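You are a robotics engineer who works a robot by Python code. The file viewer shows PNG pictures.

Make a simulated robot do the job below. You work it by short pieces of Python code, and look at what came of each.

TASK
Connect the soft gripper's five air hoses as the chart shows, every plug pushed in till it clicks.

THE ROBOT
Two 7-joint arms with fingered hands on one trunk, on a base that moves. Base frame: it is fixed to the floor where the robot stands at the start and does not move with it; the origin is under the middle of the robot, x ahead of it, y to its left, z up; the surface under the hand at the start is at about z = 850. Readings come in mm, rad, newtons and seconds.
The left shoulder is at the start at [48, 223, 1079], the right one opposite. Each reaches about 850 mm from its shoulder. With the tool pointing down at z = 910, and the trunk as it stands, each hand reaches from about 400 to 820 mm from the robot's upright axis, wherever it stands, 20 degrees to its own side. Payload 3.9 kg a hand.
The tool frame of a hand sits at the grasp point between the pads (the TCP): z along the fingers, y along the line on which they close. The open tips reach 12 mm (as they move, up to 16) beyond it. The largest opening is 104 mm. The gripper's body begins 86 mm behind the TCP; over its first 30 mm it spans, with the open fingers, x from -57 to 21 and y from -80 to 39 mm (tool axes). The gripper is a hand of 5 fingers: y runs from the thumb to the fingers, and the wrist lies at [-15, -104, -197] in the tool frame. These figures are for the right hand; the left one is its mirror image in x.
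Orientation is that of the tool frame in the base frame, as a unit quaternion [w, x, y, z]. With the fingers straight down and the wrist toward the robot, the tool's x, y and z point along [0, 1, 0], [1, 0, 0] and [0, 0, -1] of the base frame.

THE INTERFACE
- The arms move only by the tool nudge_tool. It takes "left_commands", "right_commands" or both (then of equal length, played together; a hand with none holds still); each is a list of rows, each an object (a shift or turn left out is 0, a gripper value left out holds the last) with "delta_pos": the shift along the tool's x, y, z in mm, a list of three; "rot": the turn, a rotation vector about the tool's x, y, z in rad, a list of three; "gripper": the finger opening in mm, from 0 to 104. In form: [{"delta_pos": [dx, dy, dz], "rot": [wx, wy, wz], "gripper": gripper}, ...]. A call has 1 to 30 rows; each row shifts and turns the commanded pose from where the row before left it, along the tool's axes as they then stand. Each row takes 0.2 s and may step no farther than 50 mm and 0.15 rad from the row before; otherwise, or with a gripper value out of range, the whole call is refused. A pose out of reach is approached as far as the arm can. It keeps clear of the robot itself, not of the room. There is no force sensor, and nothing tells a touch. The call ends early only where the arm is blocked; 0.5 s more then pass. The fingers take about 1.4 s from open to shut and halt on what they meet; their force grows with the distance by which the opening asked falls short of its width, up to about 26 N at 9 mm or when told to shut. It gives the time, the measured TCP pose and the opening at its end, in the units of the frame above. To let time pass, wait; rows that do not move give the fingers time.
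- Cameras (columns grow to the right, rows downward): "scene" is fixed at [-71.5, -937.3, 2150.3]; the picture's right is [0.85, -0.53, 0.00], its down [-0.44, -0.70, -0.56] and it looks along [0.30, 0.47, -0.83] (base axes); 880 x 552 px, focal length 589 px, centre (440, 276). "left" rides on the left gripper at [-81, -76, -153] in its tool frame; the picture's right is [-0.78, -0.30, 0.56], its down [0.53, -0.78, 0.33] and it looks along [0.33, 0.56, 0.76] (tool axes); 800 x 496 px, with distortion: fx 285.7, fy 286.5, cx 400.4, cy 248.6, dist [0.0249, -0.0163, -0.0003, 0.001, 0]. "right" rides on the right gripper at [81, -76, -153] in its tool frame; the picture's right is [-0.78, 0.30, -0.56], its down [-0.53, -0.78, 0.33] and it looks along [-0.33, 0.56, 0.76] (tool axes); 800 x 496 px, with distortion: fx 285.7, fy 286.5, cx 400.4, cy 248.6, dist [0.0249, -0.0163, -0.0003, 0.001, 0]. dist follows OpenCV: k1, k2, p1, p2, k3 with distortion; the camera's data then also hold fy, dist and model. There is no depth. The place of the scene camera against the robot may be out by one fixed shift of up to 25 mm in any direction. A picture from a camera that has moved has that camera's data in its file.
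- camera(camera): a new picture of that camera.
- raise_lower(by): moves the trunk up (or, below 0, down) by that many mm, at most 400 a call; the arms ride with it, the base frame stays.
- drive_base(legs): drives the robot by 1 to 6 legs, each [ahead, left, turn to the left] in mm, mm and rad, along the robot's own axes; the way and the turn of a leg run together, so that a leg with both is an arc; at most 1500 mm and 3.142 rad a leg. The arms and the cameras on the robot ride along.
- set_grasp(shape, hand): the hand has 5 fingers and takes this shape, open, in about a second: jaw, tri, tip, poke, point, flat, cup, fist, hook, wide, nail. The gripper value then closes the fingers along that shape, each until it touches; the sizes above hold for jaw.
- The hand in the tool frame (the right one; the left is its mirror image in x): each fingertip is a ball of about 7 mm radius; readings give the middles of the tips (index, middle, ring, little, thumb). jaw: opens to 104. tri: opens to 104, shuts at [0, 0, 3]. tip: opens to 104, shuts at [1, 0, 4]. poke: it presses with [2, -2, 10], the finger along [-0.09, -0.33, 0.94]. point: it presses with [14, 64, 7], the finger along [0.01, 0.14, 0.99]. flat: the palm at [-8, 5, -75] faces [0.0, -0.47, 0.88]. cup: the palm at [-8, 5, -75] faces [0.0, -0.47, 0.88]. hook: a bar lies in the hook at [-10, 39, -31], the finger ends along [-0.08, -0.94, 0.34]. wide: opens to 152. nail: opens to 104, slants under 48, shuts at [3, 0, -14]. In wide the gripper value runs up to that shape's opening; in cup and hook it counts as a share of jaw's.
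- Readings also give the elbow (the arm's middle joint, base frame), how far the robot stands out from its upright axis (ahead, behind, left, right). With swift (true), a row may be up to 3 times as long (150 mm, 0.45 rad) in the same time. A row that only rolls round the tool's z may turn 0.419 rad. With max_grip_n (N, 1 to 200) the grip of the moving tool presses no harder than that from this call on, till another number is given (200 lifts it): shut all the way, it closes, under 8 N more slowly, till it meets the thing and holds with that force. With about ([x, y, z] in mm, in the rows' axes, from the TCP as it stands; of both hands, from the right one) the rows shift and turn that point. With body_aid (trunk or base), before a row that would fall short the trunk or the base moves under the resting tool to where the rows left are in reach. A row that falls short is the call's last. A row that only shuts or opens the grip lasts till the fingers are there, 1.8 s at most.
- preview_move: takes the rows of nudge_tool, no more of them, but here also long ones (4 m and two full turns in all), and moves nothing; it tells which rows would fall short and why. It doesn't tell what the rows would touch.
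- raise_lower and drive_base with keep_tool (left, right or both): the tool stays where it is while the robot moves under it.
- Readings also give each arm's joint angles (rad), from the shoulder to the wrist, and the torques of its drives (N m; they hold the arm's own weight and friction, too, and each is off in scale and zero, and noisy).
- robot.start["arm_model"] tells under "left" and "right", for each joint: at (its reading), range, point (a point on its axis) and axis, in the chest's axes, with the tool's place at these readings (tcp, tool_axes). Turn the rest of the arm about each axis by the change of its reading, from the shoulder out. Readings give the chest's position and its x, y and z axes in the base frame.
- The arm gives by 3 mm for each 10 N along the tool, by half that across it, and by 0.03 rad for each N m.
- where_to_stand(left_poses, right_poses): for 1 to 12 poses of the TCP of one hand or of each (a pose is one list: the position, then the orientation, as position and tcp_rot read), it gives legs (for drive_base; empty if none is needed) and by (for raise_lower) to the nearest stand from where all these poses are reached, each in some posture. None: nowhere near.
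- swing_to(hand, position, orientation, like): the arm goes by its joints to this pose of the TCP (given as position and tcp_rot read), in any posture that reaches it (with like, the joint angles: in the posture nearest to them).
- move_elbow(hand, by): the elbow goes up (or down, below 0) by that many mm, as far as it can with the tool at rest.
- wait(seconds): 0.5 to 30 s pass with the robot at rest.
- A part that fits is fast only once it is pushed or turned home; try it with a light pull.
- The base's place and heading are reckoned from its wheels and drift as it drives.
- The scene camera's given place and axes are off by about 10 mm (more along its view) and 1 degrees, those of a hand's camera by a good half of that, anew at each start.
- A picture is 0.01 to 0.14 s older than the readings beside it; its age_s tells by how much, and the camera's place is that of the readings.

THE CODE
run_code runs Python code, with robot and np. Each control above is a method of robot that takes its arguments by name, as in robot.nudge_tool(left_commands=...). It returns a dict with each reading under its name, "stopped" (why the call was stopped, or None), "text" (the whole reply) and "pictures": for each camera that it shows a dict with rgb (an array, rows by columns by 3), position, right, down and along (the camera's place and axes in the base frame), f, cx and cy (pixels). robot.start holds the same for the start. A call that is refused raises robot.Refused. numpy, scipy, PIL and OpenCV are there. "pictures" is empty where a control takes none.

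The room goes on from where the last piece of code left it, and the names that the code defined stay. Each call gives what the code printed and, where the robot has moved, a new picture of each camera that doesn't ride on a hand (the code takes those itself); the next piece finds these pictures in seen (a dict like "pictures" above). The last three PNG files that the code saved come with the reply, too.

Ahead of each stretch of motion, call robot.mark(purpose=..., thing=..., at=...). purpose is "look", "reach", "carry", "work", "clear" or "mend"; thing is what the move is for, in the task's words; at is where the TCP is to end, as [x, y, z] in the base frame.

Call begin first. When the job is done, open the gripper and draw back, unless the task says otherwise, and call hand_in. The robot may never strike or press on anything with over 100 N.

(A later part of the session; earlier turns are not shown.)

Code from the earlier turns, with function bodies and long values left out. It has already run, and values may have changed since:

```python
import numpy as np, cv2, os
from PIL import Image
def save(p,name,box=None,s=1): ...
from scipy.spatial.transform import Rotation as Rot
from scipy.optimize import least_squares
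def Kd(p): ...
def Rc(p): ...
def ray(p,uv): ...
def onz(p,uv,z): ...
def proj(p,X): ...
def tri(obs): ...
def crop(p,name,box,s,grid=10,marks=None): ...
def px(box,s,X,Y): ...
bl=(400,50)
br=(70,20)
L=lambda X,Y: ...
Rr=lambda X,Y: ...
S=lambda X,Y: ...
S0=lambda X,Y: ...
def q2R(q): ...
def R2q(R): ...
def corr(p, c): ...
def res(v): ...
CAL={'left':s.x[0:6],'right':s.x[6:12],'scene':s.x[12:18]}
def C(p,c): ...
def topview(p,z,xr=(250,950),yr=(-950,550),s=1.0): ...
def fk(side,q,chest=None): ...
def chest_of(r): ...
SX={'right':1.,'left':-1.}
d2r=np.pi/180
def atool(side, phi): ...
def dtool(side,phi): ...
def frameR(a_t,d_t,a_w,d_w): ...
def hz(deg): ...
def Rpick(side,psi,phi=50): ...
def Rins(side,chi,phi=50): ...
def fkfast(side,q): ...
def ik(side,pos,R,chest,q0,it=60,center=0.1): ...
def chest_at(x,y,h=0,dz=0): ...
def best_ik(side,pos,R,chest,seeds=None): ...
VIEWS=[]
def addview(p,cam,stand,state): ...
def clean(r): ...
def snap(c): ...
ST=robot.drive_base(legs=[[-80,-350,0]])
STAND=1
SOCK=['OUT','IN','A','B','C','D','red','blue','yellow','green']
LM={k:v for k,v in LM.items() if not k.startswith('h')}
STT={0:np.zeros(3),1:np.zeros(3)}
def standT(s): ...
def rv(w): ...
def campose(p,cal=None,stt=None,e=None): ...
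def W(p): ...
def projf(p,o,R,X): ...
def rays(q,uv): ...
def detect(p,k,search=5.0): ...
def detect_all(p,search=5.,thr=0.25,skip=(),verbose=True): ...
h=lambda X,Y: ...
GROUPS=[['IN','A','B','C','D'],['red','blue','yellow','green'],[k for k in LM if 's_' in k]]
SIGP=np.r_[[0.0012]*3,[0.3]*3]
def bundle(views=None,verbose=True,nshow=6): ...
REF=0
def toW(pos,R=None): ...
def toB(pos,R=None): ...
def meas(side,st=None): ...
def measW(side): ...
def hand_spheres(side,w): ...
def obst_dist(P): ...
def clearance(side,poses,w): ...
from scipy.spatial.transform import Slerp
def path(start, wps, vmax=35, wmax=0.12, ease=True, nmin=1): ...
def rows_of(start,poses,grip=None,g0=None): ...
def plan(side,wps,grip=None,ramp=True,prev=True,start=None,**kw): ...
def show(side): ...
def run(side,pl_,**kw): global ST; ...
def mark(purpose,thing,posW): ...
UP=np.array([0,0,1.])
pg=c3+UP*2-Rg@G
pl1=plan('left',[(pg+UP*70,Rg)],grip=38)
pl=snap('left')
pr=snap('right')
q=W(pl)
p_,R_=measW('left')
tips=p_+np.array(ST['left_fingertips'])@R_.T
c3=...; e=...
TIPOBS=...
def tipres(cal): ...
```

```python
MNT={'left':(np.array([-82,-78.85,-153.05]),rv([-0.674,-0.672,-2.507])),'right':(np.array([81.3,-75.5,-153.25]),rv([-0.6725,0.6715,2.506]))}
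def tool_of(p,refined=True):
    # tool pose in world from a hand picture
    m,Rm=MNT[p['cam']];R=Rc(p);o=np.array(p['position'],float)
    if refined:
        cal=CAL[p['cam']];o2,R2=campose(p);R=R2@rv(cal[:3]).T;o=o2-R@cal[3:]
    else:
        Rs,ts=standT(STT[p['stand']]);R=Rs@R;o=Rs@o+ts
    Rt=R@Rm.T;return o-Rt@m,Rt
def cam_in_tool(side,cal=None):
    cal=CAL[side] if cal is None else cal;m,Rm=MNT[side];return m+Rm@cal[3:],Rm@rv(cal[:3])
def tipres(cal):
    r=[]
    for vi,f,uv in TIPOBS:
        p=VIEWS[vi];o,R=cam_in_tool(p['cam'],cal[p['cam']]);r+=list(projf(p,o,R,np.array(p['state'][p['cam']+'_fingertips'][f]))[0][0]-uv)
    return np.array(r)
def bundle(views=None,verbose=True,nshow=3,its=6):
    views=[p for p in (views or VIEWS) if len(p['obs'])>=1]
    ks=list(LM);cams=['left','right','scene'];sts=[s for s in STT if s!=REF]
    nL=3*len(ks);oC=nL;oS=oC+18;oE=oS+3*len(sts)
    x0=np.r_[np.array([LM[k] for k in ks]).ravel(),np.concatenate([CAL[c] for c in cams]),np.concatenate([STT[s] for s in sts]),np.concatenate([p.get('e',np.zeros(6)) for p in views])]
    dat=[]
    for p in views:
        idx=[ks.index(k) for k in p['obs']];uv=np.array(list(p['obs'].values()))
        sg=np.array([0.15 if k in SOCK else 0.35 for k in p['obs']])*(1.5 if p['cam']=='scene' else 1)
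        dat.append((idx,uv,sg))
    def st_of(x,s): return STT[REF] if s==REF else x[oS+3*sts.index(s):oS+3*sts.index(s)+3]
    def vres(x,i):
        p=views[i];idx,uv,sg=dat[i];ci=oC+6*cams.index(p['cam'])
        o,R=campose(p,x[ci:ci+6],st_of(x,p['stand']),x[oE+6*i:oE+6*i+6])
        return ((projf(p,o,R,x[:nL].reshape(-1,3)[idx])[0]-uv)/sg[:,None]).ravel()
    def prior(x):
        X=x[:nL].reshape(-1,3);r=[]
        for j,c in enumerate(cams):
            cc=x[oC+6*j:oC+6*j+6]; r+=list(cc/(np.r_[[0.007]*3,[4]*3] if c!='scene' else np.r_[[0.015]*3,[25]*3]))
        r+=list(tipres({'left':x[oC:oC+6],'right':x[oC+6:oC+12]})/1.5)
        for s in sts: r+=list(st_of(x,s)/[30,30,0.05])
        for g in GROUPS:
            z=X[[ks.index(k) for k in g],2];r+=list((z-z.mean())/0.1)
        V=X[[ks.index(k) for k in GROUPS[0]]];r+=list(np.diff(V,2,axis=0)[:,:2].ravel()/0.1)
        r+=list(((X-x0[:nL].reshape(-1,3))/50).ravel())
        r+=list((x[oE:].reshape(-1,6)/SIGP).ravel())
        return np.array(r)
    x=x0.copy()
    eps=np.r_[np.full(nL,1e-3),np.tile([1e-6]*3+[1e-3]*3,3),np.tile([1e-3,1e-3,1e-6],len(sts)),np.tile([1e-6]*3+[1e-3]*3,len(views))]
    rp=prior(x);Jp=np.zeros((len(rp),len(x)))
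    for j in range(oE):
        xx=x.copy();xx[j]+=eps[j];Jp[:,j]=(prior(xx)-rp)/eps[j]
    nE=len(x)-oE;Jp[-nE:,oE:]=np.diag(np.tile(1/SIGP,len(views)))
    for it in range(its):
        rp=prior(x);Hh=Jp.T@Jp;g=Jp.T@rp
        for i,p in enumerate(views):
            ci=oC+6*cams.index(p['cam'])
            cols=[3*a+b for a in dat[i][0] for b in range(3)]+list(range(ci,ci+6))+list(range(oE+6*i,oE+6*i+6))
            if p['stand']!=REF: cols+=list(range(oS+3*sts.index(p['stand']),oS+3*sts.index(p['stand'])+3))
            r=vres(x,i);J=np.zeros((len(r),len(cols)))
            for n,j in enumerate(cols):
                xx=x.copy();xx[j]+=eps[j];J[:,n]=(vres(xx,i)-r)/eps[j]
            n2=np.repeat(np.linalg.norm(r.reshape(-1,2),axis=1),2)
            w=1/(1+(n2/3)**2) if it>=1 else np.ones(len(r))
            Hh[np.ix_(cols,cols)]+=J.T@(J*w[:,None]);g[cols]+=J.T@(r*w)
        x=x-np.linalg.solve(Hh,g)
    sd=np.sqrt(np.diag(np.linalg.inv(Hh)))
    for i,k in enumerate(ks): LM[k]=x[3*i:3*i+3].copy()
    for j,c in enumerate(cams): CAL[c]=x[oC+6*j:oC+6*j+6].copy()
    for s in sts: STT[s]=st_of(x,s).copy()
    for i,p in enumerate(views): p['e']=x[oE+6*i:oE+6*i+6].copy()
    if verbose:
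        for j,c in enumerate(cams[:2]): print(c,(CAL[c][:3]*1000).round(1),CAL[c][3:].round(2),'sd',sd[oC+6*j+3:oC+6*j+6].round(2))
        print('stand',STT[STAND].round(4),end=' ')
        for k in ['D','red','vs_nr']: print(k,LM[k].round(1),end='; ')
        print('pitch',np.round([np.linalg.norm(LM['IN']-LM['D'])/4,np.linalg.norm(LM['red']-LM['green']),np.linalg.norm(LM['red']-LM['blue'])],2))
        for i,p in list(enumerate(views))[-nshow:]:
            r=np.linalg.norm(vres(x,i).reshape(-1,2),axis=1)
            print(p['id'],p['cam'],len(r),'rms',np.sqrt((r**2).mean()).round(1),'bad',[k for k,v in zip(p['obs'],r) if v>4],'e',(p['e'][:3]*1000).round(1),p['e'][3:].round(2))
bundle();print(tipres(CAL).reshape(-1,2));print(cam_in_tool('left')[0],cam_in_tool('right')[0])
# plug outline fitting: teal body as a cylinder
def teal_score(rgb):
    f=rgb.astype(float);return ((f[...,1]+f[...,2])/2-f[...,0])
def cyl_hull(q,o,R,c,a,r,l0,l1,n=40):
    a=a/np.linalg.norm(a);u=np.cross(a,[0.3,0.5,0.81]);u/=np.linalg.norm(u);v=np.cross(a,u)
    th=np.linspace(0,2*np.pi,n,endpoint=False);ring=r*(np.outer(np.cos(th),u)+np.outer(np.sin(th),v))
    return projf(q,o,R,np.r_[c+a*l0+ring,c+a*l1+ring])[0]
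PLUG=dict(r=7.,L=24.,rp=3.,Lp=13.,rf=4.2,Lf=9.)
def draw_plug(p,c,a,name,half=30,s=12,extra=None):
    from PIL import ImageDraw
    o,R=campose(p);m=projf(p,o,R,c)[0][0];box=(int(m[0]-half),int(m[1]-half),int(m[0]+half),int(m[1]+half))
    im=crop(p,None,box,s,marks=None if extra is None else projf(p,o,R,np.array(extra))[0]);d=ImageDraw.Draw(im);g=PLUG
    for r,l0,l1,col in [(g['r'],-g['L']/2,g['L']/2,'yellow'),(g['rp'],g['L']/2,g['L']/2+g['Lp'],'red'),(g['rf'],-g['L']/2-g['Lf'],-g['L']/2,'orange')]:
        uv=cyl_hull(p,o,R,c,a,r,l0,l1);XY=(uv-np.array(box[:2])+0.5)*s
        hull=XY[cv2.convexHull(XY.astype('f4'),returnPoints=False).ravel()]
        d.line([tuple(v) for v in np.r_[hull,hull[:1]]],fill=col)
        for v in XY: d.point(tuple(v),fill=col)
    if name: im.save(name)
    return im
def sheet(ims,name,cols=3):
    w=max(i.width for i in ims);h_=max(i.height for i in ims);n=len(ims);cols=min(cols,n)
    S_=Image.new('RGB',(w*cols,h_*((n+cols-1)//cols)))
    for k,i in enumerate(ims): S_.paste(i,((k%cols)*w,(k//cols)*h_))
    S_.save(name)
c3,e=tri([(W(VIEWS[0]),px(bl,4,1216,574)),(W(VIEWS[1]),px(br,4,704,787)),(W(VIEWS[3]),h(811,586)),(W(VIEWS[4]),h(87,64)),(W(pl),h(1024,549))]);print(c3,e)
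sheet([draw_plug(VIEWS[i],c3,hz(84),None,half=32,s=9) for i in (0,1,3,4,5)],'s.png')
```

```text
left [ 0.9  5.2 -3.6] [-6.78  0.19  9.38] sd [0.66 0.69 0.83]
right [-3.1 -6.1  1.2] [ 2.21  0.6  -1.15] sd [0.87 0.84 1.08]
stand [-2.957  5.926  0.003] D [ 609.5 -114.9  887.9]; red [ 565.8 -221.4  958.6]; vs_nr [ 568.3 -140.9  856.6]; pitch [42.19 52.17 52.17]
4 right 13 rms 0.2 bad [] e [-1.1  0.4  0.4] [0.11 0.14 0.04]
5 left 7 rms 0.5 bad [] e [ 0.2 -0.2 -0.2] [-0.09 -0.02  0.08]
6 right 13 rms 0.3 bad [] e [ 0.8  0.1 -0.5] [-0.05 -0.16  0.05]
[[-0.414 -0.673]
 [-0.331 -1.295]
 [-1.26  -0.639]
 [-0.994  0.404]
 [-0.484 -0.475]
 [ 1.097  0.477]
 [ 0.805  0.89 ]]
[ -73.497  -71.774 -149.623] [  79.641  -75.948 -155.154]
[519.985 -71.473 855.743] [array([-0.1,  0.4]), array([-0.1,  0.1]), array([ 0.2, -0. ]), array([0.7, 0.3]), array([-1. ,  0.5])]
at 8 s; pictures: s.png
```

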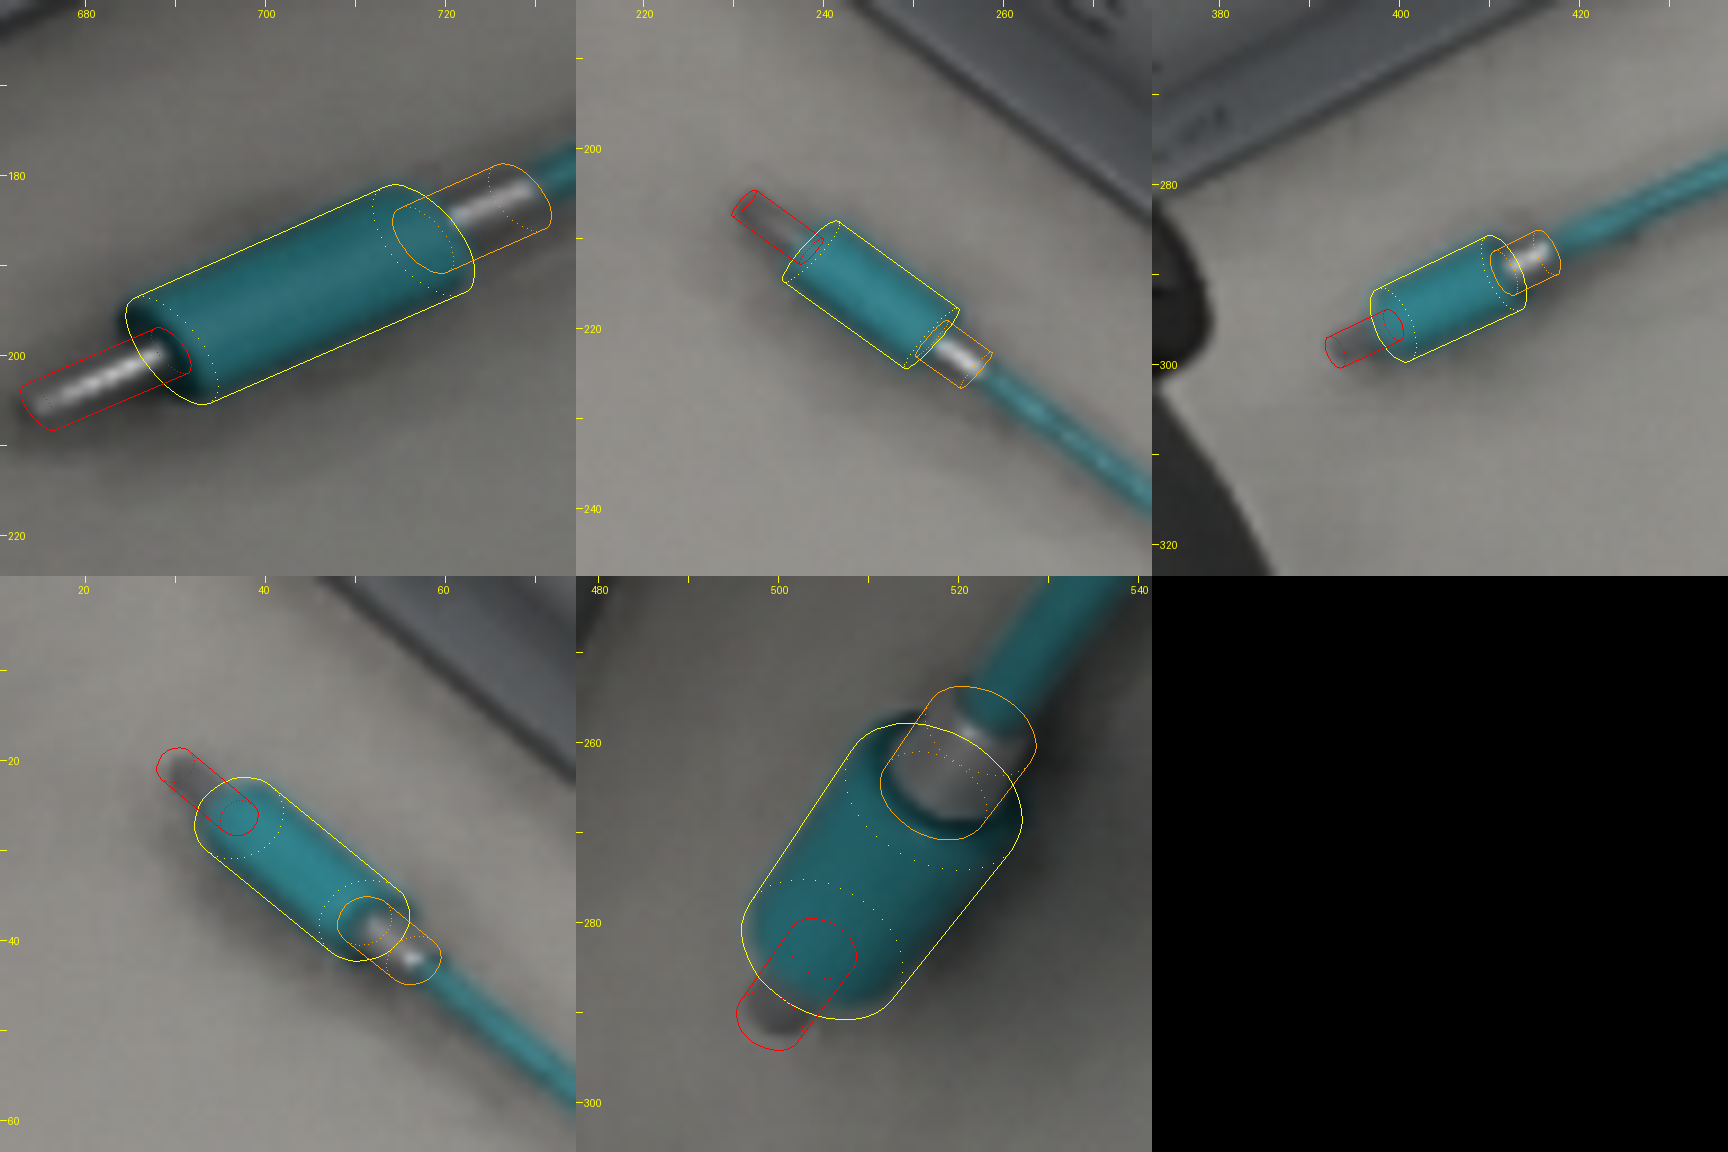

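```python
from scipy.ndimage import map_coordinates,gaussian_filter
def basis(a):
    a=np.array(a,float);a/=np.linalg.norm(a);u=np.cross(a,[0.3,0.5,0.81]);u/=np.linalg.norm(u);return a,u,np.cross(a,u)
def sil_points(o,c,a,r,l0,l1,n=14):
    # 3D silhouette points of a cylinder seen from o, with outward 3D offsets; kinds: 0 side,1 front rim,2 rear rim
    w=o-c;w=w-a*(a@w);D=np.linalg.norm(w);w/=D;s=np.cross(a,w);t0=np.arccos(min(1,r/D));P=[];N=[];K=[]
    for sg in(1,-1):
        nn=w*np.cos(t0)+sg*s*np.sin(t0)
        for l in np.linspace(l0+1.5,l1-1.5,n): P.append(c+a*l+r*nn);N.append(a);K.append(0)
    for l,sg,k in((l1,1,1),(l0,-1,2)):
        facing=(o-(c+a*l))@a*sg>0
        ths=np.linspace(t0+0.15,2*np.pi-t0-0.15,n) if facing else np.linspace(-t0+0.15,t0-0.15,n)
        for th in ths: P.append(c+a*l+r*(w*np.cos(th)+s*np.sin(th)));N.append(-w*np.sin(th)+s*np.cos(th));K.append(k)
    return np.array(P),np.array(N),np.array(K)
def edge_meas(p,o,R,c,a,srch,black=False,g=None):
    g=g or PLUG
    P,T,K=sil_points(o,c,a,g['r'],-g['L']/2,g['L']/2);uv=projf(p,o,R,P)[0];t=projf(p,o,R,P+0.05*T)[0]-uv;t/=np.linalg.norm(t,axis=1)[:,None]
    n=np.c_[t[:,1],-t[:,0]];cc=projf(p,o,R,c)[0][0];n*=np.sign(((uv-cc)*n).sum(1))[:,None]
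    ss=np.arange(-srch-2.5,srch+2.51,0.25);XY=uv[:,None]+n[:,None]*ss[None,:,None]
    if 'f3' not in p: p['f3']=[gaussian_filter(p['rgb'][...,i].astype('f4'),0.5) for i in range(3)]
    ch=[map_coordinates(f,[XY[...,1],XY[...,0]],order=1,mode='nearest') for f in p['f3']]
    lum=0.3*ch[0]+0.59*ch[1]+0.11*ch[2];teal=((ch[1]+ch[2])/2-ch[0])/(lum+15);green=(ch[1]-ch[2])/(lum+15)
    off=np.zeros(len(P));wt=np.zeros(len(P))
    hulls=[cv2.convexHull(cyl_hull(p,o,R,c,a,r,l0,l1,16).astype('f4')) for r,l0,l1 in[(g['rp'],g['L']/2,g['L']/2+g['Lp']),(g['rf'],-g['L']/2-g['Lf'],-g['L']/2)]]
    for i in range(len(P)):
        sig=ch[0][i];d=np.gradient(sig)*4;m=np.abs(ss)<=srch
        dd=np.where(m,d,-1e9);j=dd.argmax()
        if j<=10 or j>=len(ss)-11 or d[j]<3: continue
        lo,hi=j-7,j+8;e=np.clip(d[lo:hi]-0.4*d[j],0,None);x=(e*ss[lo:hi]).sum()/e.sum()
        if not black and (teal[i,j-9]<0.25 or teal[i,j+10]>0.5*teal[i,j-9]): continue
        if green[i,j+9]>0.25 or green[i,j-8]>0.25: continue
        if black and lum[i,j-9]>0.6*lum[i,j+9]: continue
        pt=uv[i]+n[i]*x
        if K[i]>0 and any(cv2.pointPolygonTest(hh,(float(pt[0]),float(pt[1])),True)>-0.8 for hh in hulls): continue
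        off[i]=x;wt[i]=min(1,d[j]/12)
    return uv+n*off[:,None],n,wt,K
def fit_plug(views,c,a,prior=None,size=False,black=False,srchs=(3,2,1.5,1.5),cams=None,verbose=True,sig=0.5):
    c=np.array(c,float);a=np.array(a,float)/np.linalg.norm(a);g=dict(PLUG);cams=cams or [campose(p) for p in views];c00,a00=c.copy(),a.copy()
    for srch in srchs:
        ms=[edge_meas(p,o,R,c,a,srch,black,g) for p,(o,R) in zip(views,cams)];_,u,v=basis(a)
        def un(x):
            a2=a+u*x[3]/20+v*x[4]/20;return c+x[:3],a2/np.linalg.norm(a2),g['r']+(x[5] if size else 0),g['L']+(x[6] if size else 0)
        def f(x):
            c2,a2,r2,L2=un(x);r=[]
            for p,(o,R),(pt,n,wt,K) in zip(views,cams,ms):
                P=sil_points(o,c2,a2,r2,-L2/2,L2/2)[0];r+=list(((projf(p,o,R,P)[0]-pt)*n).sum(1)*wt/sig)
            r+=list((c2-c00)/20)+list((a2-a00)/0.5)
            if prior: r+=list(prior(c2,a2))
            return np.array(r)
        s=least_squares(f,np.zeros(7 if size else 5),loss='soft_l1',f_scale=1.0);c,a,g['r'],g['L']=un(s.x)
    sd=np.sqrt(np.diag(np.linalg.inv(s.jac.T@s.jac)))
    if verbose: print('plug',c.round(2),a.round(3),'az',round(np.degrees(np.arctan2(a[1],a[0])),1),'n',[int((m[2]>0).sum()) for m in ms],'rms',np.sqrt((s.fun**2).sum()/max(1,sum((m[2]>0).sum() for m in ms))).round(2),'sd',sd.round(2),(round(g['r'],2),round(g['L'],2)) if size else '')
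    for p,m in zip(views,ms): p['edges']=m[0][m[2]>0]
    return c,a
c3,a3=fit_plug([VIEWS[i] for i in (0,1,3,4,5)],c3,hz(84),size=True)
c3b,a3b=fit_plug([VIEWS[i] for i in (0,5)],c3,hz(84),size=True)
print(tool_of(pl)[0],tool_of(pl,False)[0],measW('left')[0])
# table height from the bottom corners of the base plates seen in view 5 and 1
print(tri([(W(pl),h(1163,187)),(W(VIEWS[6]),(138.3,85.5)),(W(VIEWS[3]),h(931,489))]))
```

```text
plug [520.61 -71.53 854.49] [ 0.124  0.992 -0.029] az 82.9 n [43, 42, 42, 40, 43] rms 0.48 sd [0.1  0.13 0.18 0.38 0.39 0.05 0.29] (np.float64(7.09), np.float64(24.02))
plug [520.68 -71.55 854.54] [ 0.12   0.993 -0.014] az 83.1 n [43, 42] rms 0.56 sd [0.11 0.16 0.18 0.43 0.41 0.07 0.36] (np.float64(7.0), np.float64(23.99))
[510.61  -85.59  942.474] [510.475 -85.624 942.391] [510.545 -85.028 944.8  ]
(array([ 541.71 , -189.138,  846.534]), [array([-1.,  1.]), array([ 0.5, -0.1]), array([0.3, 0.3])])
at 8 s; pictures: none, as the robot has not moved
```

```python
ZT=847.7;G=np.array([0,-0.5,3.8])
w0,w1,wsc=W(VIEWS[0]),W(VIEWS[1]),W(VIEWS[2])
RING=tri([(w0,px(bl,4,905,808)),(w1,px(br,4,398,632))])[0];CH0=tri([(w0,(421.5,157)),(w1,(207,19)),(wsc,(472,126.5))])[0];CH1=tri([(w1,(400,192.5)),(wsc,(545.5,225)),(W(VIEWS[3]),h(899,231))])[0];CH2=tri([(w1,(526.5,58.5)),(wsc,(615.5,136))])[0]
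TACT=tri([(W(VIEWS[4]),h(762,586)),(wsc,S(717,899)[1])])[0];CUP=tri([(W(VIEWS[4]),h(574,176)),(W(VIEWS[3]),h(989,209))])[0];WALL=onz(wsc,(330,272),0)
print(RING,CH0,CH1,CH2,TACT,CUP,WALL,onz(wsc,S(600,1340)[1],ZT),onz(wsc,S0(60,398)[1],ZT))
def obst_dist(P):
    ex=(LM['D']-LM['IN']);ex[2]=0;ex/=np.linalg.norm(ex);ef=np.cross([0,0,1.],ex);B=np.array([ef,ex,[0,0,1.]]).T
    def box(c,lo,hi):
        q=(P-c)@B;d=np.maximum(np.array(lo)-q,q-np.array(hi));return np.linalg.norm(np.maximum(d,0),axis=1)+np.minimum(d.max(1),0)
    def cyl(c,r): 
        d=np.c_[np.linalg.norm(P[:,:2]-c[:2],axis=1)-r,P[:,2]-c[2]];return np.linalg.norm(np.maximum(d,0),axis=1)+np.minimum(d.max(1),0)
    gc=np.mean([LM[k] for k in GROUPS[1]],0)
    D={'table':box(np.array([335,0,ZT]),(0,-490,-40),(580,1500,0)),'valves':box(LM['B'],(-27,-104,-40),(30,104,0)),'stand':box(gc,(-44,-44,-110),(44,44,0)),'reg':box(LM['OUT'],(-42,-45,-55),(20,22,0)),'ring':cyl(RING,28),'tact':cyl(TACT,20),'cup':cyl(CUP,18)}
    e1=CH1-CH0;l1=np.linalg.norm(e1);e1=e1/l1;e2=CH2-CH1;e2-=e1*(e1@e2);l2=np.linalg.norm(e2);e2/=l2
    q=(P-CH0)@np.array([e1,e2,np.cross(e1,e2)]).T;d=np.maximum(np.array([0,0,-3])-q,q-np.array([l1,l2,3]));D['chart']=np.linalg.norm(np.maximum(d,0),axis=1)
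    D['wall']=(WALL-P)@np.array([0.105,0.994,0])
    return D
def hand_spheres(side,w):
    s=[((0,w/2+7,4),7),((0,-w/2-7,3),7.5),((3,w/2+16,-22),9),((3,-w/2-20,-25),11),((5,-48,-75),20),((-11,20,-22),10),((-28,18,-25),10),((-44,18,-37),10),((-25,-5,-42),12),((-40,-5,-50),12),((-15,12,-72),33),((-45,15,-62),14),((-15,-22,-112),42),((-15,-70,-153),48),((-15,-104,-197),66),((85,-83,-162),26)]
    return np.array([np.array(c)*[SX[side],1,1] for c,r in s]),np.array([r for c,r in s])
def now(side):
    p=robot.camera(camera=side)['pictures'][side];p['cam']=side;p['stand']=STAND;return tool_of(p,False)
def plan(side,wps,grip=None,ramp=True,prev=True,start=None,**kw):
    st=start or now(side);poses=path(st,wps,**kw)
    rows=rows_of(st,poses,grip,min(104,ST[side+'_gripper_width']) if ramp else None)
    if prev:
        print(side,len(rows),'rows; clearance',clearance(side,poses,grip if grip is not None else ST[side+'_gripper_width']))
        print('\n'.join(l for l in robot.preview_move(**{side+'_commands':rows})['text'].split('\n') if 'fingertips at' not in l))
    return rows,poses
def grasp_pose(side,c,a,phi=50,up=1.2,back=1.5):
    psi=np.degrees(np.arctan2(a[1],a[0]));R=Rpick(side,psi,phi);return c+UP*up-hz(psi)*back-R@G,R
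pg,Rg=grasp_pose('left',c3,a3)
p1=plan('left',[(pg+UP*25,Rg),(pg,Rg)],vmax=22)
mark('reach','teal hose plug for valve D',pg);run('left',p1)
def look(side,search=2.5,skip=(),thr=0.25):
    p=snap(side);detect_all(p,search,skip=skip,thr=thr);return p
def refine_view(p):
    # per-picture pose noise from the landmarks, the rest fixed
    if not p['obs']: p['e']=np.zeros(6);return
    X=np.array([LM[k] for k in p['obs']]);uv=np.array(list(p['obs'].values()));sg=np.array([0.15 if k in SOCK else 0.4 for k in p['obs']])[:,None]
    def f(e):
        o,R=campose(p,e=e*SIGP);return np.r_[((projf(p,o,R,X)[0]-uv)/sg).ravel(),e]
    s=least_squares(f,np.zeros(6),loss='soft_l1',f_scale=2);p['e']=s.x*SIGP
    r=np.linalg.norm(s.fun[:-6].reshape(-1,2),axis=1);print('  view',p['id'],'n',len(r),'res',r.round(1),'e',(p['e'][:3]*1000).round(1),p['e'][3:].round(2))
pl=look('left');refine_view(pl)
c,a=fit_plug([pl],c3,a3,prior=lambda c,a:[(c[2]-c3[2])/0.2,a[2]/0.02])
t,R=tool_of(pl);print('tool',t,'want',pg,'plug in tool',(c-t)@R,a@R, 'tips',t+np.array(ST['left_fingertips'])[[0,4]]@R.T)
draw_plug(pl,c,a,'l.png',half=70,s=8)
```

```text
[494.143  24.345 893.377] [750.274 146.492 922.475] [ 705.945 -271.073  922.608] [ 846.113 -287.717 1186.847] [ 433.378 -677.709  892.211] [ 713.023 -337.18   875.56 ] [318.226 518.496   0.   ] [ 245.767 -827.241  847.7  ] [386.038 504.357 847.7  ]
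left 6 rows; clearance {'table': (0.9, 5, 0), 'valves': (21.7, 5, 2), 'stand': (38.5, 5, 12)}
every row is in reach
left t 9.1 posW [520.9 -74.9 860. ] w 38.4 tips [0.2, 25.7, 4.6] [0.9, -26.7, 3.1] q [ 1.63  0.64 -1.71  1.72  0.47 -1.64  0.71] elbow [245.1, 45.8, 1052.8] stopped None
  err [0.3 1.1 1.9] [ 0. -5.  8.]
7 left gs_nl:0.32(2.7,-0.8) vs_fr:0.34(2.5,-0.7)
  view 7 n 2 res [1.4 0.7] e [-1.6  0.4  0.4] [0.6  1.15 0.33]
plug [524.91 -65.25 853.62] [0.084 0.996 0.01 ] az 85.2 n [43] rms 1.05 sd [1.02 1.77 0.47 0.53 0.19] 
tool [521.674 -74.572 858.962] want [520.564 -75.973 858.129] plug in tool [ 2.093  2.096 10.819] [ 0.65  -0.035  0.759] tips [[547.635 -73.981 856.24 ]
 [495.514 -68.485 857.578]]
at 9 s; pictures: scene, l.png
```

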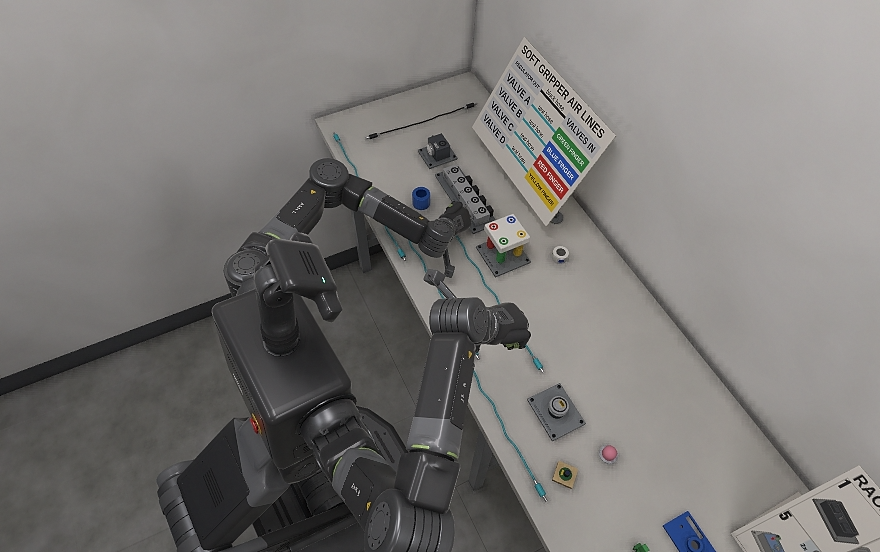

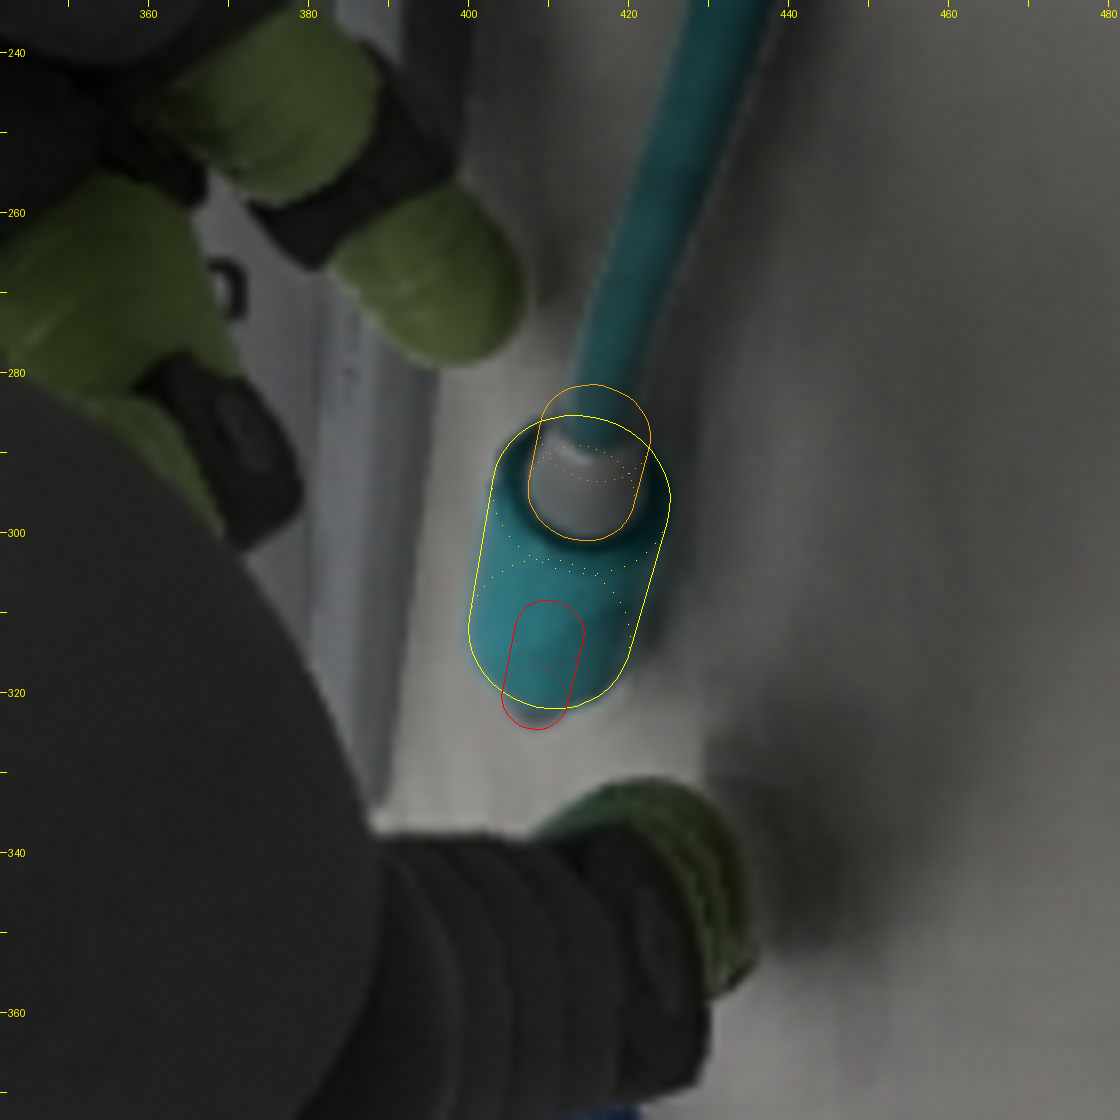

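```python
pl['obs']={};pl['e']=np.zeros(6)
t,R=tool_of(pl);print('tool',t,'plug in tool',(c3-t)@R,a3@R)
im1=draw_plug(pl,c3,a3,None,half=45,s=8)
mark('reach','teal hose plug for valve D',pg)
ST=robot.nudge_tool(left_commands=[{'gripper':24},{'gripper':0}]);show('left')
pl2=snap('left');t,R=tool_of(pl2);print('tool',t,'plug in tool',(c3-t)@R,a3@R)
sheet([im1,draw_plug(pl2,c3,a3,None,half=45,s=8)],'l.png')
```

```text
tool [522.702 -75.731 859.38 ] plug in tool [-1.225 -2.594  6.139] [0.62  0.004 0.784]
left t 11.0 posW [521.  -75.4 860.5] w 15.9 tips [-1.5, 12.0, 1.9] [1.8, -10.0, 0.9] q [ 1.63  0.64 -1.71  1.72  0.47 -1.64  0.71] elbow [245.1, 45.8, 1052.8] stopped None
tool [522.722 -76.291 859.842] plug in tool [-1.216 -2.694  6.857] [0.621 0.004 0.784]
at 11 s; pictures: scene, l.png
```

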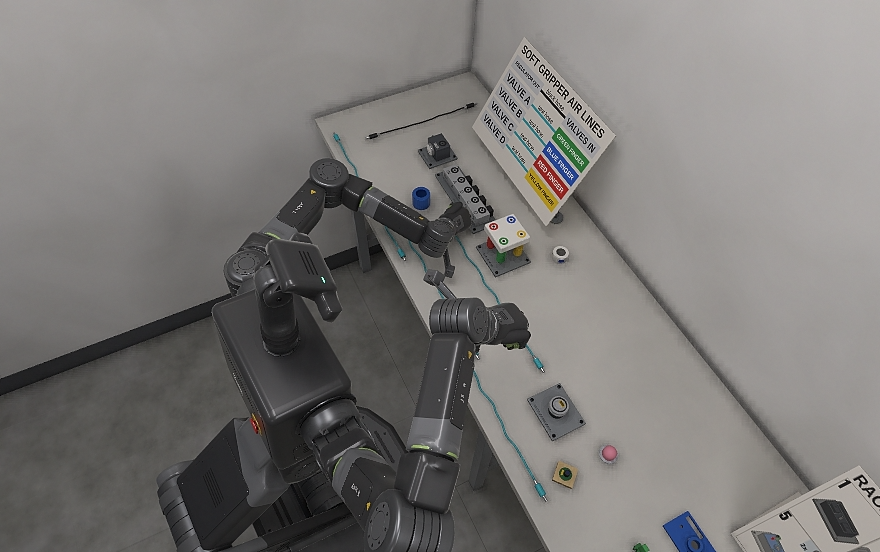

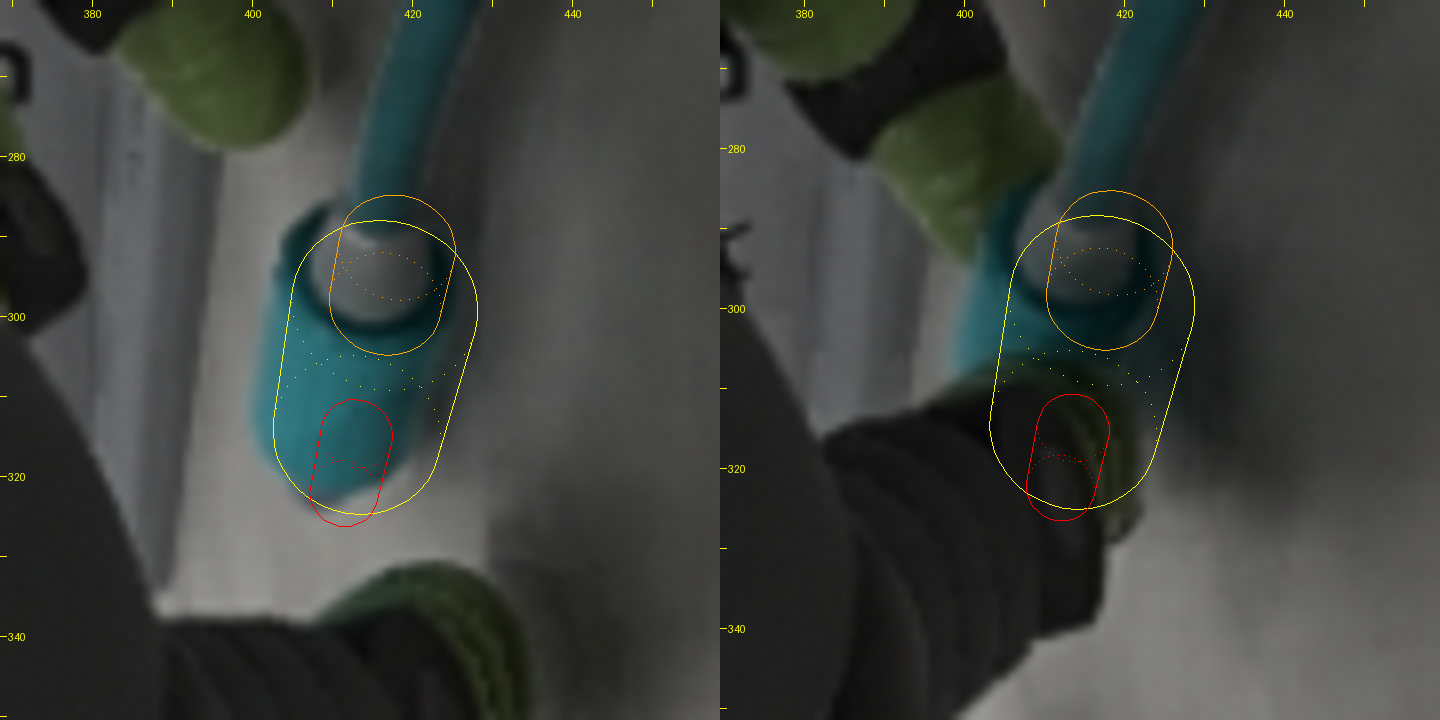

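```python
for p in VIEWS:
    if p['cam']!='scene':
        sd=p['cam'];t,R=meas(sd,p['state']);nom=np.array([81*SX[sd],-76,-153.])
        d=np.array(p['position'])-(t+R@nom)
        tf,Rf,_,_=fk(sd,p['state'][sd+'_joint angles'],chest_of(p['state']))
        print(p['id'],sd,'base',d.round(1),'tool',(d@R).round(1),'rot',(Rot.from_matrix((R@MNT[sd][1]).T@Rc(p)).as_rotvec()*1000).round(1),'fk-read',(tf-t).round(1),p['age_s'])
print(ST['text'])
for i in range(2):
    p=robot.camera(camera='left')['pictures']['left'];print(p['position'],p['along'],p['age_s'])
save(pl2,'l.png',None,2)
```

```text
0 left base [-2.7 -1.   0.1] tool [-1.  -2.7 -0.1] rot [-1.2  0.3  1. ] fk-read [-0.3 -0.1  0.8] 0.038
1 right base [0.7 0.5 0.2] tool [ 0.5  0.7 -0.2] rot [-1.6 -0.6  0.5] fk-read [-0.3  0.1  0.9] 0.052
3 left base [-2.9 -1.9  0.5] tool [-1.8 -2.9 -0.5] rot [ 0.6 -0.8 -2.2] fk-read [-2.5  0.2  1.1] 0.053
4 right base [0.1 0.4 0.9] tool [ 0.4  0.1 -0.9] rot [ 0.5  0.8 -1.4] fk-read [-1.7 -0.5  1.6] 0.034
5 left base [-3.2 -0.9 -3.2] tool [-3.2 -3.   1.1] rot [ 0.9 -0.2  1.6] fk-read [-1.5  1.1  0.6] 0.044
6 right base [-0.8  0.8  1.6] tool [ 0.8 -0.8 -1.6] rot [ 0.1 -1.1  1.2] fk-read [-1.4  1.1  1.9] 0.025
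7 left base [-1.7 -0.8 -1.1] tool [-1.5 -1.6 -0. ] rot [3.7 0.7 1.5] fk-read [-0.1  0.8  2.2] 0.034
8 left base [-1.6 -0.9 -1. ] tool [-1.5 -1.5 -0.2] rot [3.1 1.8 1.3] fk-read [-0.   1.3  2.1] 0.025
t: 11.0
left_position: [524.2, -81.4, 860.5]
left_tcp_rot: [-0.278, 0.677, 0.602, 0.319]
left_gripper_width: 15.9
left_shape: tip
left_fingertips: [[-1.5, 12.0, 1.9], [7.3, -2.9, -58.1], [24.5, -6.1, -64.9], [36.6, -6.2, -70.2], [1.8, -10.0, 0.9]]
left_joint angles: [1.628, 0.644, -1.709, 1.716, 0.466, -1.635, 0.714]
left_joint torques: [14.55, -0.48, 5.53, -0.26, -0.48, 0.04, 0.07]
left_elbow: [245.1, 45.8, 1052.8]
right_position: [301.7, -580.5, 1172.8]
right_tcp_rot: [-0.001, 0.707, 0.708, 0.0]
right_gripper_width: 104.4
right_shape: tip
right_fingertips: [[-0.3, 57.4, 1.8], [-8.8, -3.3, -46.2], [-24.5, -7.2, -55.1], [-37.1, -8.4, -62.0], [0.7, -59.6, 2.5]]
right_joint angles: [0.157, 2.363, 0.703, 2.016, 2.114, -1.248, 0.859]
right_joint torques: [4.77, 5.13, 3.65, -5.04, -0.46, 0.55, 0.01]
right_elbow: [-18.9, -804.1, 1320.5]
left joints allow a turn about the tool's z of: [2.443, -0.698]
trunk travel left (down, up): [-200.0, 191.0]
robot x, y, heading: [-77.3, -356.8, 0.01]
stands out: [639.0, 416.0, 473.0, 524.0]
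chest position: [-65.8, -360.0, 1082.1]
chest axes: [[0.9909, 0.0032, -0.1348], [-0.0032, 1.0, 0.0005], [0.1348, 0.0, 0.9909]]
[ 426.5 -241.2  895. ] [ 0.651  0.723 -0.23 ] 0.025
[ 426.5 -241.2  895. ] [ 0.651  0.723 -0.23 ] 0.025
at 11 s; pictures: l.png
```

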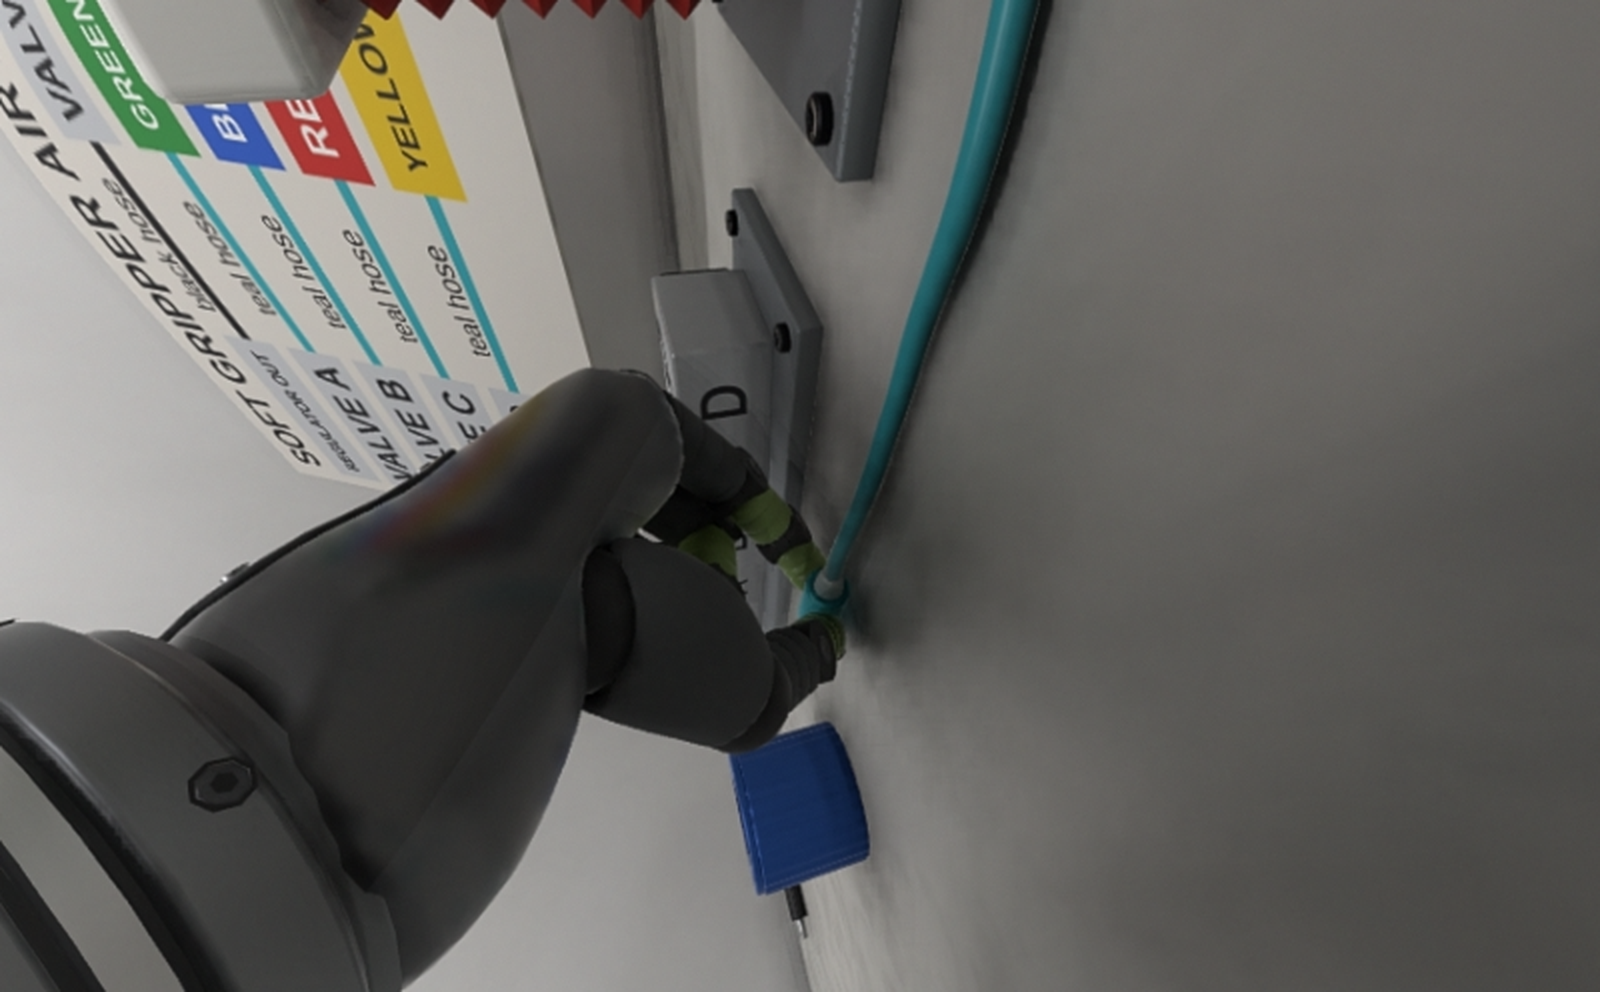

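```python
def chestW():
    cp,cR=chest_of(ST);return toW(cp,cR)
def view_quality(side,t,R,targets):
    o,Rm=cam_in_tool(side);o=t+R@o;Rm=R@Rm;p=VIEWS[0]
    uv,Xc=projf(p,o,Rm,np.array(targets))
    if (Xc[:,2]<30).any(): return None
    u=uv[:,0] if side=='right' else 800-uv[:,0];v=uv[:,1]
    ok=(u>35)&(u<765)&(v>30)&(v<465)&((u<330)|(v<165))
    if not ok.all(): return None
    d=np.array(targets)-o;dist=np.linalg.norm(d,axis=1)
    return (Xc[:,2]/286).max(),np.degrees(np.arcsin(-d[:,2]/dist)).mean(),np.degrees(np.arctan2(d[:,1],d[:,0])).mean(),o,uv
def los_clear(o,targets,skip=('table',)):
    m=1e9
    for x in targets:
        P=o+np.linspace(0.05,0.85,25)[:,None]*(x-o);D=obst_dist(P);m=min(m,D['stand'].min(),D['ring'].min(),D['reg'].min())
    return m
def search_watch(side,targets,az,elr,Rref,n=4000,avoid=None,seed=0,wrot=0.12,dist=(200,380),minclear=35,azw=25,rs=0.35):
    rng=np.random.default_rng(seed);out=[];c=np.mean(targets,0);ot,Rm=cam_in_tool(side);C_,r=hand_spheres(side,40)
    for i in range(n):
        A=az+rng.uniform(-azw,azw);E=rng.uniform(*elr);Dd=rng.uniform(*dist)
        o=c-Dd*np.r_[np.cos(E*d2r)*hz(A)[:2],-np.sin(E*d2r)]
        w=rng.normal(size=3)*rs;R=rv(w)@Rref;t=o-R@ot
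        q=view_quality(side,t,R,targets)
        if q is None: continue
        P=t+C_@R.T;D=obst_dist(P);cl_=min((d-r).min() for d in D.values())
        if cl_<minclear or los_clear(o,targets)<8: continue
        if avoid is not None and (np.linalg.norm(P[:,None]-avoid[0][None],axis=2)-r[:,None]-avoid[1][None]).min()<45: continue
        out.append((q[0]+wrot*np.linalg.norm(w),t,R,q,cl_,w))
    out.sort(key=lambda o:o[0]);return out
def spheres_along(side,poses,w=14):
    C_,r=hand_spheres(side,w);return np.concatenate([p+C_@R.T for p,R in poses]),np.tile(r,len(poses))
tL,RL=now('left')
Ri=Rins('left',-80);hov=LM['D']+UP*(13+12+12)-Ri@np.array([0,0,5.])
carry=[(tL+UP*35,RL),((tL+hov)/2+UP*55+[-15,10,0],Slerp([0,1],Rot.from_matrix([RL,Ri]))(0.6).as_matrix()),(hov,Ri)]
pc=plan('left',carry,vmax=25)
Rref=rv(np.array([0,-0.45,0]))@now('right')[1]
tg=[LM[k]+UP*z for k in 'DCB' for z in(0,45)]
res_=search_watch('right',tg,45,(14,30),Rref,avoid=spheres_along('left',pc[1][4:]),n=6000)
for o in res_[:6]:
    q,err,marg,pts=best_ik('right',o[1],o[2],chestW())
    print(round(o[0],2),o[1].round(0),o[5].round(2),'mm/px,el,az',np.round(o[3][:3],2),o[3][3].round(0),'clear',round(o[4]),'ik',round(err,1),round(marg,2),o[3][4][[0,4]].round(0).tolist())
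```

```text
left 17 rows; clearance {'table': (13.3, 0, 1), 'valves': (30.8, 16, 0), 'stand': (36.7, 0, 12)}
every row is in reach
0.88 [ 541. -352.  997.] [-0.06 -0.15  0.2 ] mm/px,el,az [ 0.85 27.18 43.14] [ 378. -296. 1077.] clear 66 ik 0.0 0.63 [[114.0, 161.0], [41.0, 90.0]]
0.9 [ 587. -366.  980.] [ 0.07 -0.1   0.32] mm/px,el,az [ 0.86 26.61 54.44] [ 424. -342. 1075.] clear 63 ik 0.0 0.79 [[106.0, 172.0], [46.0, 112.0]]
0.9 [ 545. -341.  977.] [ 0.15 -0.12  0.15] mm/px,el,az [ 0.88 27.1  44.73] [ 387. -300. 1075.] clear 48 ik 0.0 0.7 [[131.0, 208.0], [50.0, 155.0]]
0.92 [ 572. -347. 1039.] [-0.19 -0.33  0.39] mm/px,el,az [ 0.85 27.22 47.01] [ 389. -317. 1081.] clear 83 ik 0.0 0.76 [[87.0, 176.0], [42.0, 102.0]]
0.94 [ 546. -358.  947.] [ 0.18 -0.    0.21] mm/px,el,az [ 0.9  24.63 49.59] [ 398. -329. 1064.] clear 54 ik 0.0 0.74 [[150.0, 162.0], [77.0, 111.0]]
0.96 [ 605. -333.  983.] [ 0.02 -0.1   0.45] mm/px,el,az [ 0.91 28.24 54.88] [ 439. -325. 1075.] clear 35 ik 0.0 0.72 [[148.0, 185.0], [102.0, 121.0]]
at 11 s; pictures: scene
```

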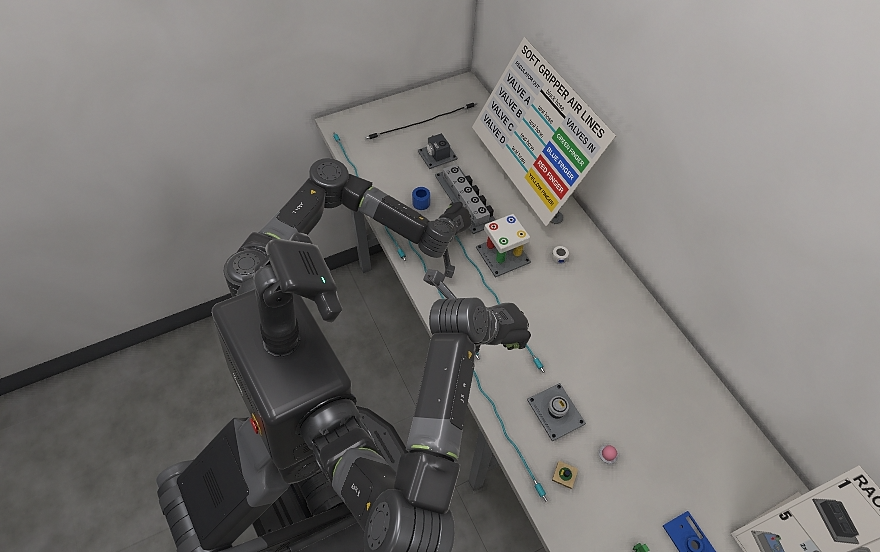

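```python
Rref=res_[0][2]
res_=search_watch('right',tg,45,(14,28),Rref,avoid=spheres_along('left',pc[1][11:]),n=14000,dist=(220,330),azw=12,rs=0.22,minclear=32,wrot=0.05)
for o in res_[:6]:
    q,err,marg,pts=best_ik('right',o[1],o[2],chestW())
    print(round(o[0],2),o[1].round(0),o[5].round(2),'mm/px,el,az',np.round(o[3][:3],2),o[3][3].round(0),'clear',round(o[4]),'ik',round(err,1),round(marg,2),o[3][4][[0,4]].round(0).tolist())
def resample(start,poses,n,delay=0):
    allp=[start]+poses;s=np.arange(len(allp));P=np.array([p for p,R in allp]);fr=Slerp(s,Rot.from_matrix(np.array([R for p,R in allp])))
    u=np.r_[np.zeros(delay),np.linspace(0,len(poses),n-delay+1)[1:]]
    return [(np.array([np.interp(x,s,P[:,k]) for k in range(3)]),fr(x).as_matrix()) for x in u]
def plan2(wl,wr,gl=None,gr=None,dl=0,dr=0,vl=35,vr=40,prev=True):
    sl,sr=now('left'),now('right');pl_=path(sl,wl,vmax=vl);pr_=path(sr,wr,vmax=vr);n=max(len(pl_)+dl,len(pr_)+dr)
    pl_=resample(sl,pl_,n,dl);pr_=resample(sr,pr_,n,dr)
    rl=rows_of(sl,pl_,gl,min(104,ST['left_gripper_width']));rr=rows_of(sr,pr_,gr,min(104,ST['right_gripper_width']))
    if prev:
        dm=[]
        for a_,b_ in zip(pl_,pr_):
            A,ra=spheres_along('left',[a_],30);B,rb=spheres_along('right',[b_],40);dm.append((np.linalg.norm(A[:,None]-B[None],axis=2)-ra[:,None]-rb[None]).min())
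        print(n,'rows; L',clearance('left',pl_,gl or 14),'R',clearance('right',pr_,gr or 14),'hands apart',round(min(dm)))
        print('\n'.join(l for l in robot.preview_move(left_commands=rl,right_commands=rr)['text'].split('\n') if 'fingertips at' not in l))
    return rl,rr,pl_,pr_
def run2(p2,**kw):
    global ST
    ST=robot.nudge_tool(left_commands=p2[0],right_commands=p2[1],**kw)
    for sd,ps_ in(('left',p2[2]),('right',p2[3])):
        show(sd);p,R=now(sd);print('  err',(p-ps_[-1][0]).round(1),(Rot.from_matrix(R@ps_[-1][1].T).as_rotvec()*1000).round(0))
    if ST['stopped']: print(ST['text'])
WATCH_R=(res_[0][1],res_[0][2])
hov=LM['D']+UP*(13+12+14)-Ri@np.array([0,0,5.]);carry[-1]=(hov,Ri)
p2=plan2(carry,[WATCH_R],gr=36,dr=4,vl=25)
```

```text
0.64 [ 628. -207. 1029.] [-0.2  -0.45  0.27] mm/px,el,az [ 0.61 27.47 33.49] [ 439. -192. 1021.] clear 41 ik 0.0 0.4 [[90.0, 314.0], [38.0, 194.0]]
0.73 [ 650. -192. 1031.] [ 0.13 -0.5   0.55] mm/px,el,az [ 0.69 26.19 48.13] [ 467. -241. 1020.] clear 37 ik 0.0 0.36 [[101.0, 404.0], [69.0, 306.0]]
0.76 [ 582. -252. 1035.] [-0.17 -0.43  0.19] mm/px,el,az [ 0.73 24.22 34.17] [ 394. -225. 1031.] clear 46 ik 0.0 0.52 [[102.0, 271.0], [46.0, 176.0]]
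0.77 [ 612. -323.  992.] [-0.03 -0.13  0.2 ] mm/px,el,az [ 0.75 25.49 51.05] [ 432. -301. 1049.] clear 33 ik 0.0 0.67 [[97.0, 181.0], [43.0, 103.0]]
0.77 [ 605. -238. 1043.] [-0.3  -0.41  0.32] mm/px,el,az [ 0.74 26.84 37.71] [ 415. -230. 1039.] clear 57 ik 0.0 0.5 [[102.0, 247.0], [74.0, 148.0]]
0.77 [ 576. -307. 1024.] [-0.17 -0.19  0.12] mm/px,el,az [ 0.76 27.72 40.53] [ 395. -263. 1063.] clear 46 ik 0.0 0.63 [[102.0, 191.0], [44.0, 103.0]]
19 rows; L {'table': (12.2, 0, 1), 'valves': (31.7, 0, 2), 'stand': (36.7, 0, 12)} R {} hands apart 88
right hand would fall short: row 12, 13, 14, 15, 16, 17, 18, 19 (row 12: joint 2 at its end (1 is at the shoulder); short by 39.0 mm and 0.087 rad; another posture of the arm reaches the last pose; with body_aid the robot looks for a place from which the rows are in reach)
at 11 s; pictures: scene
```

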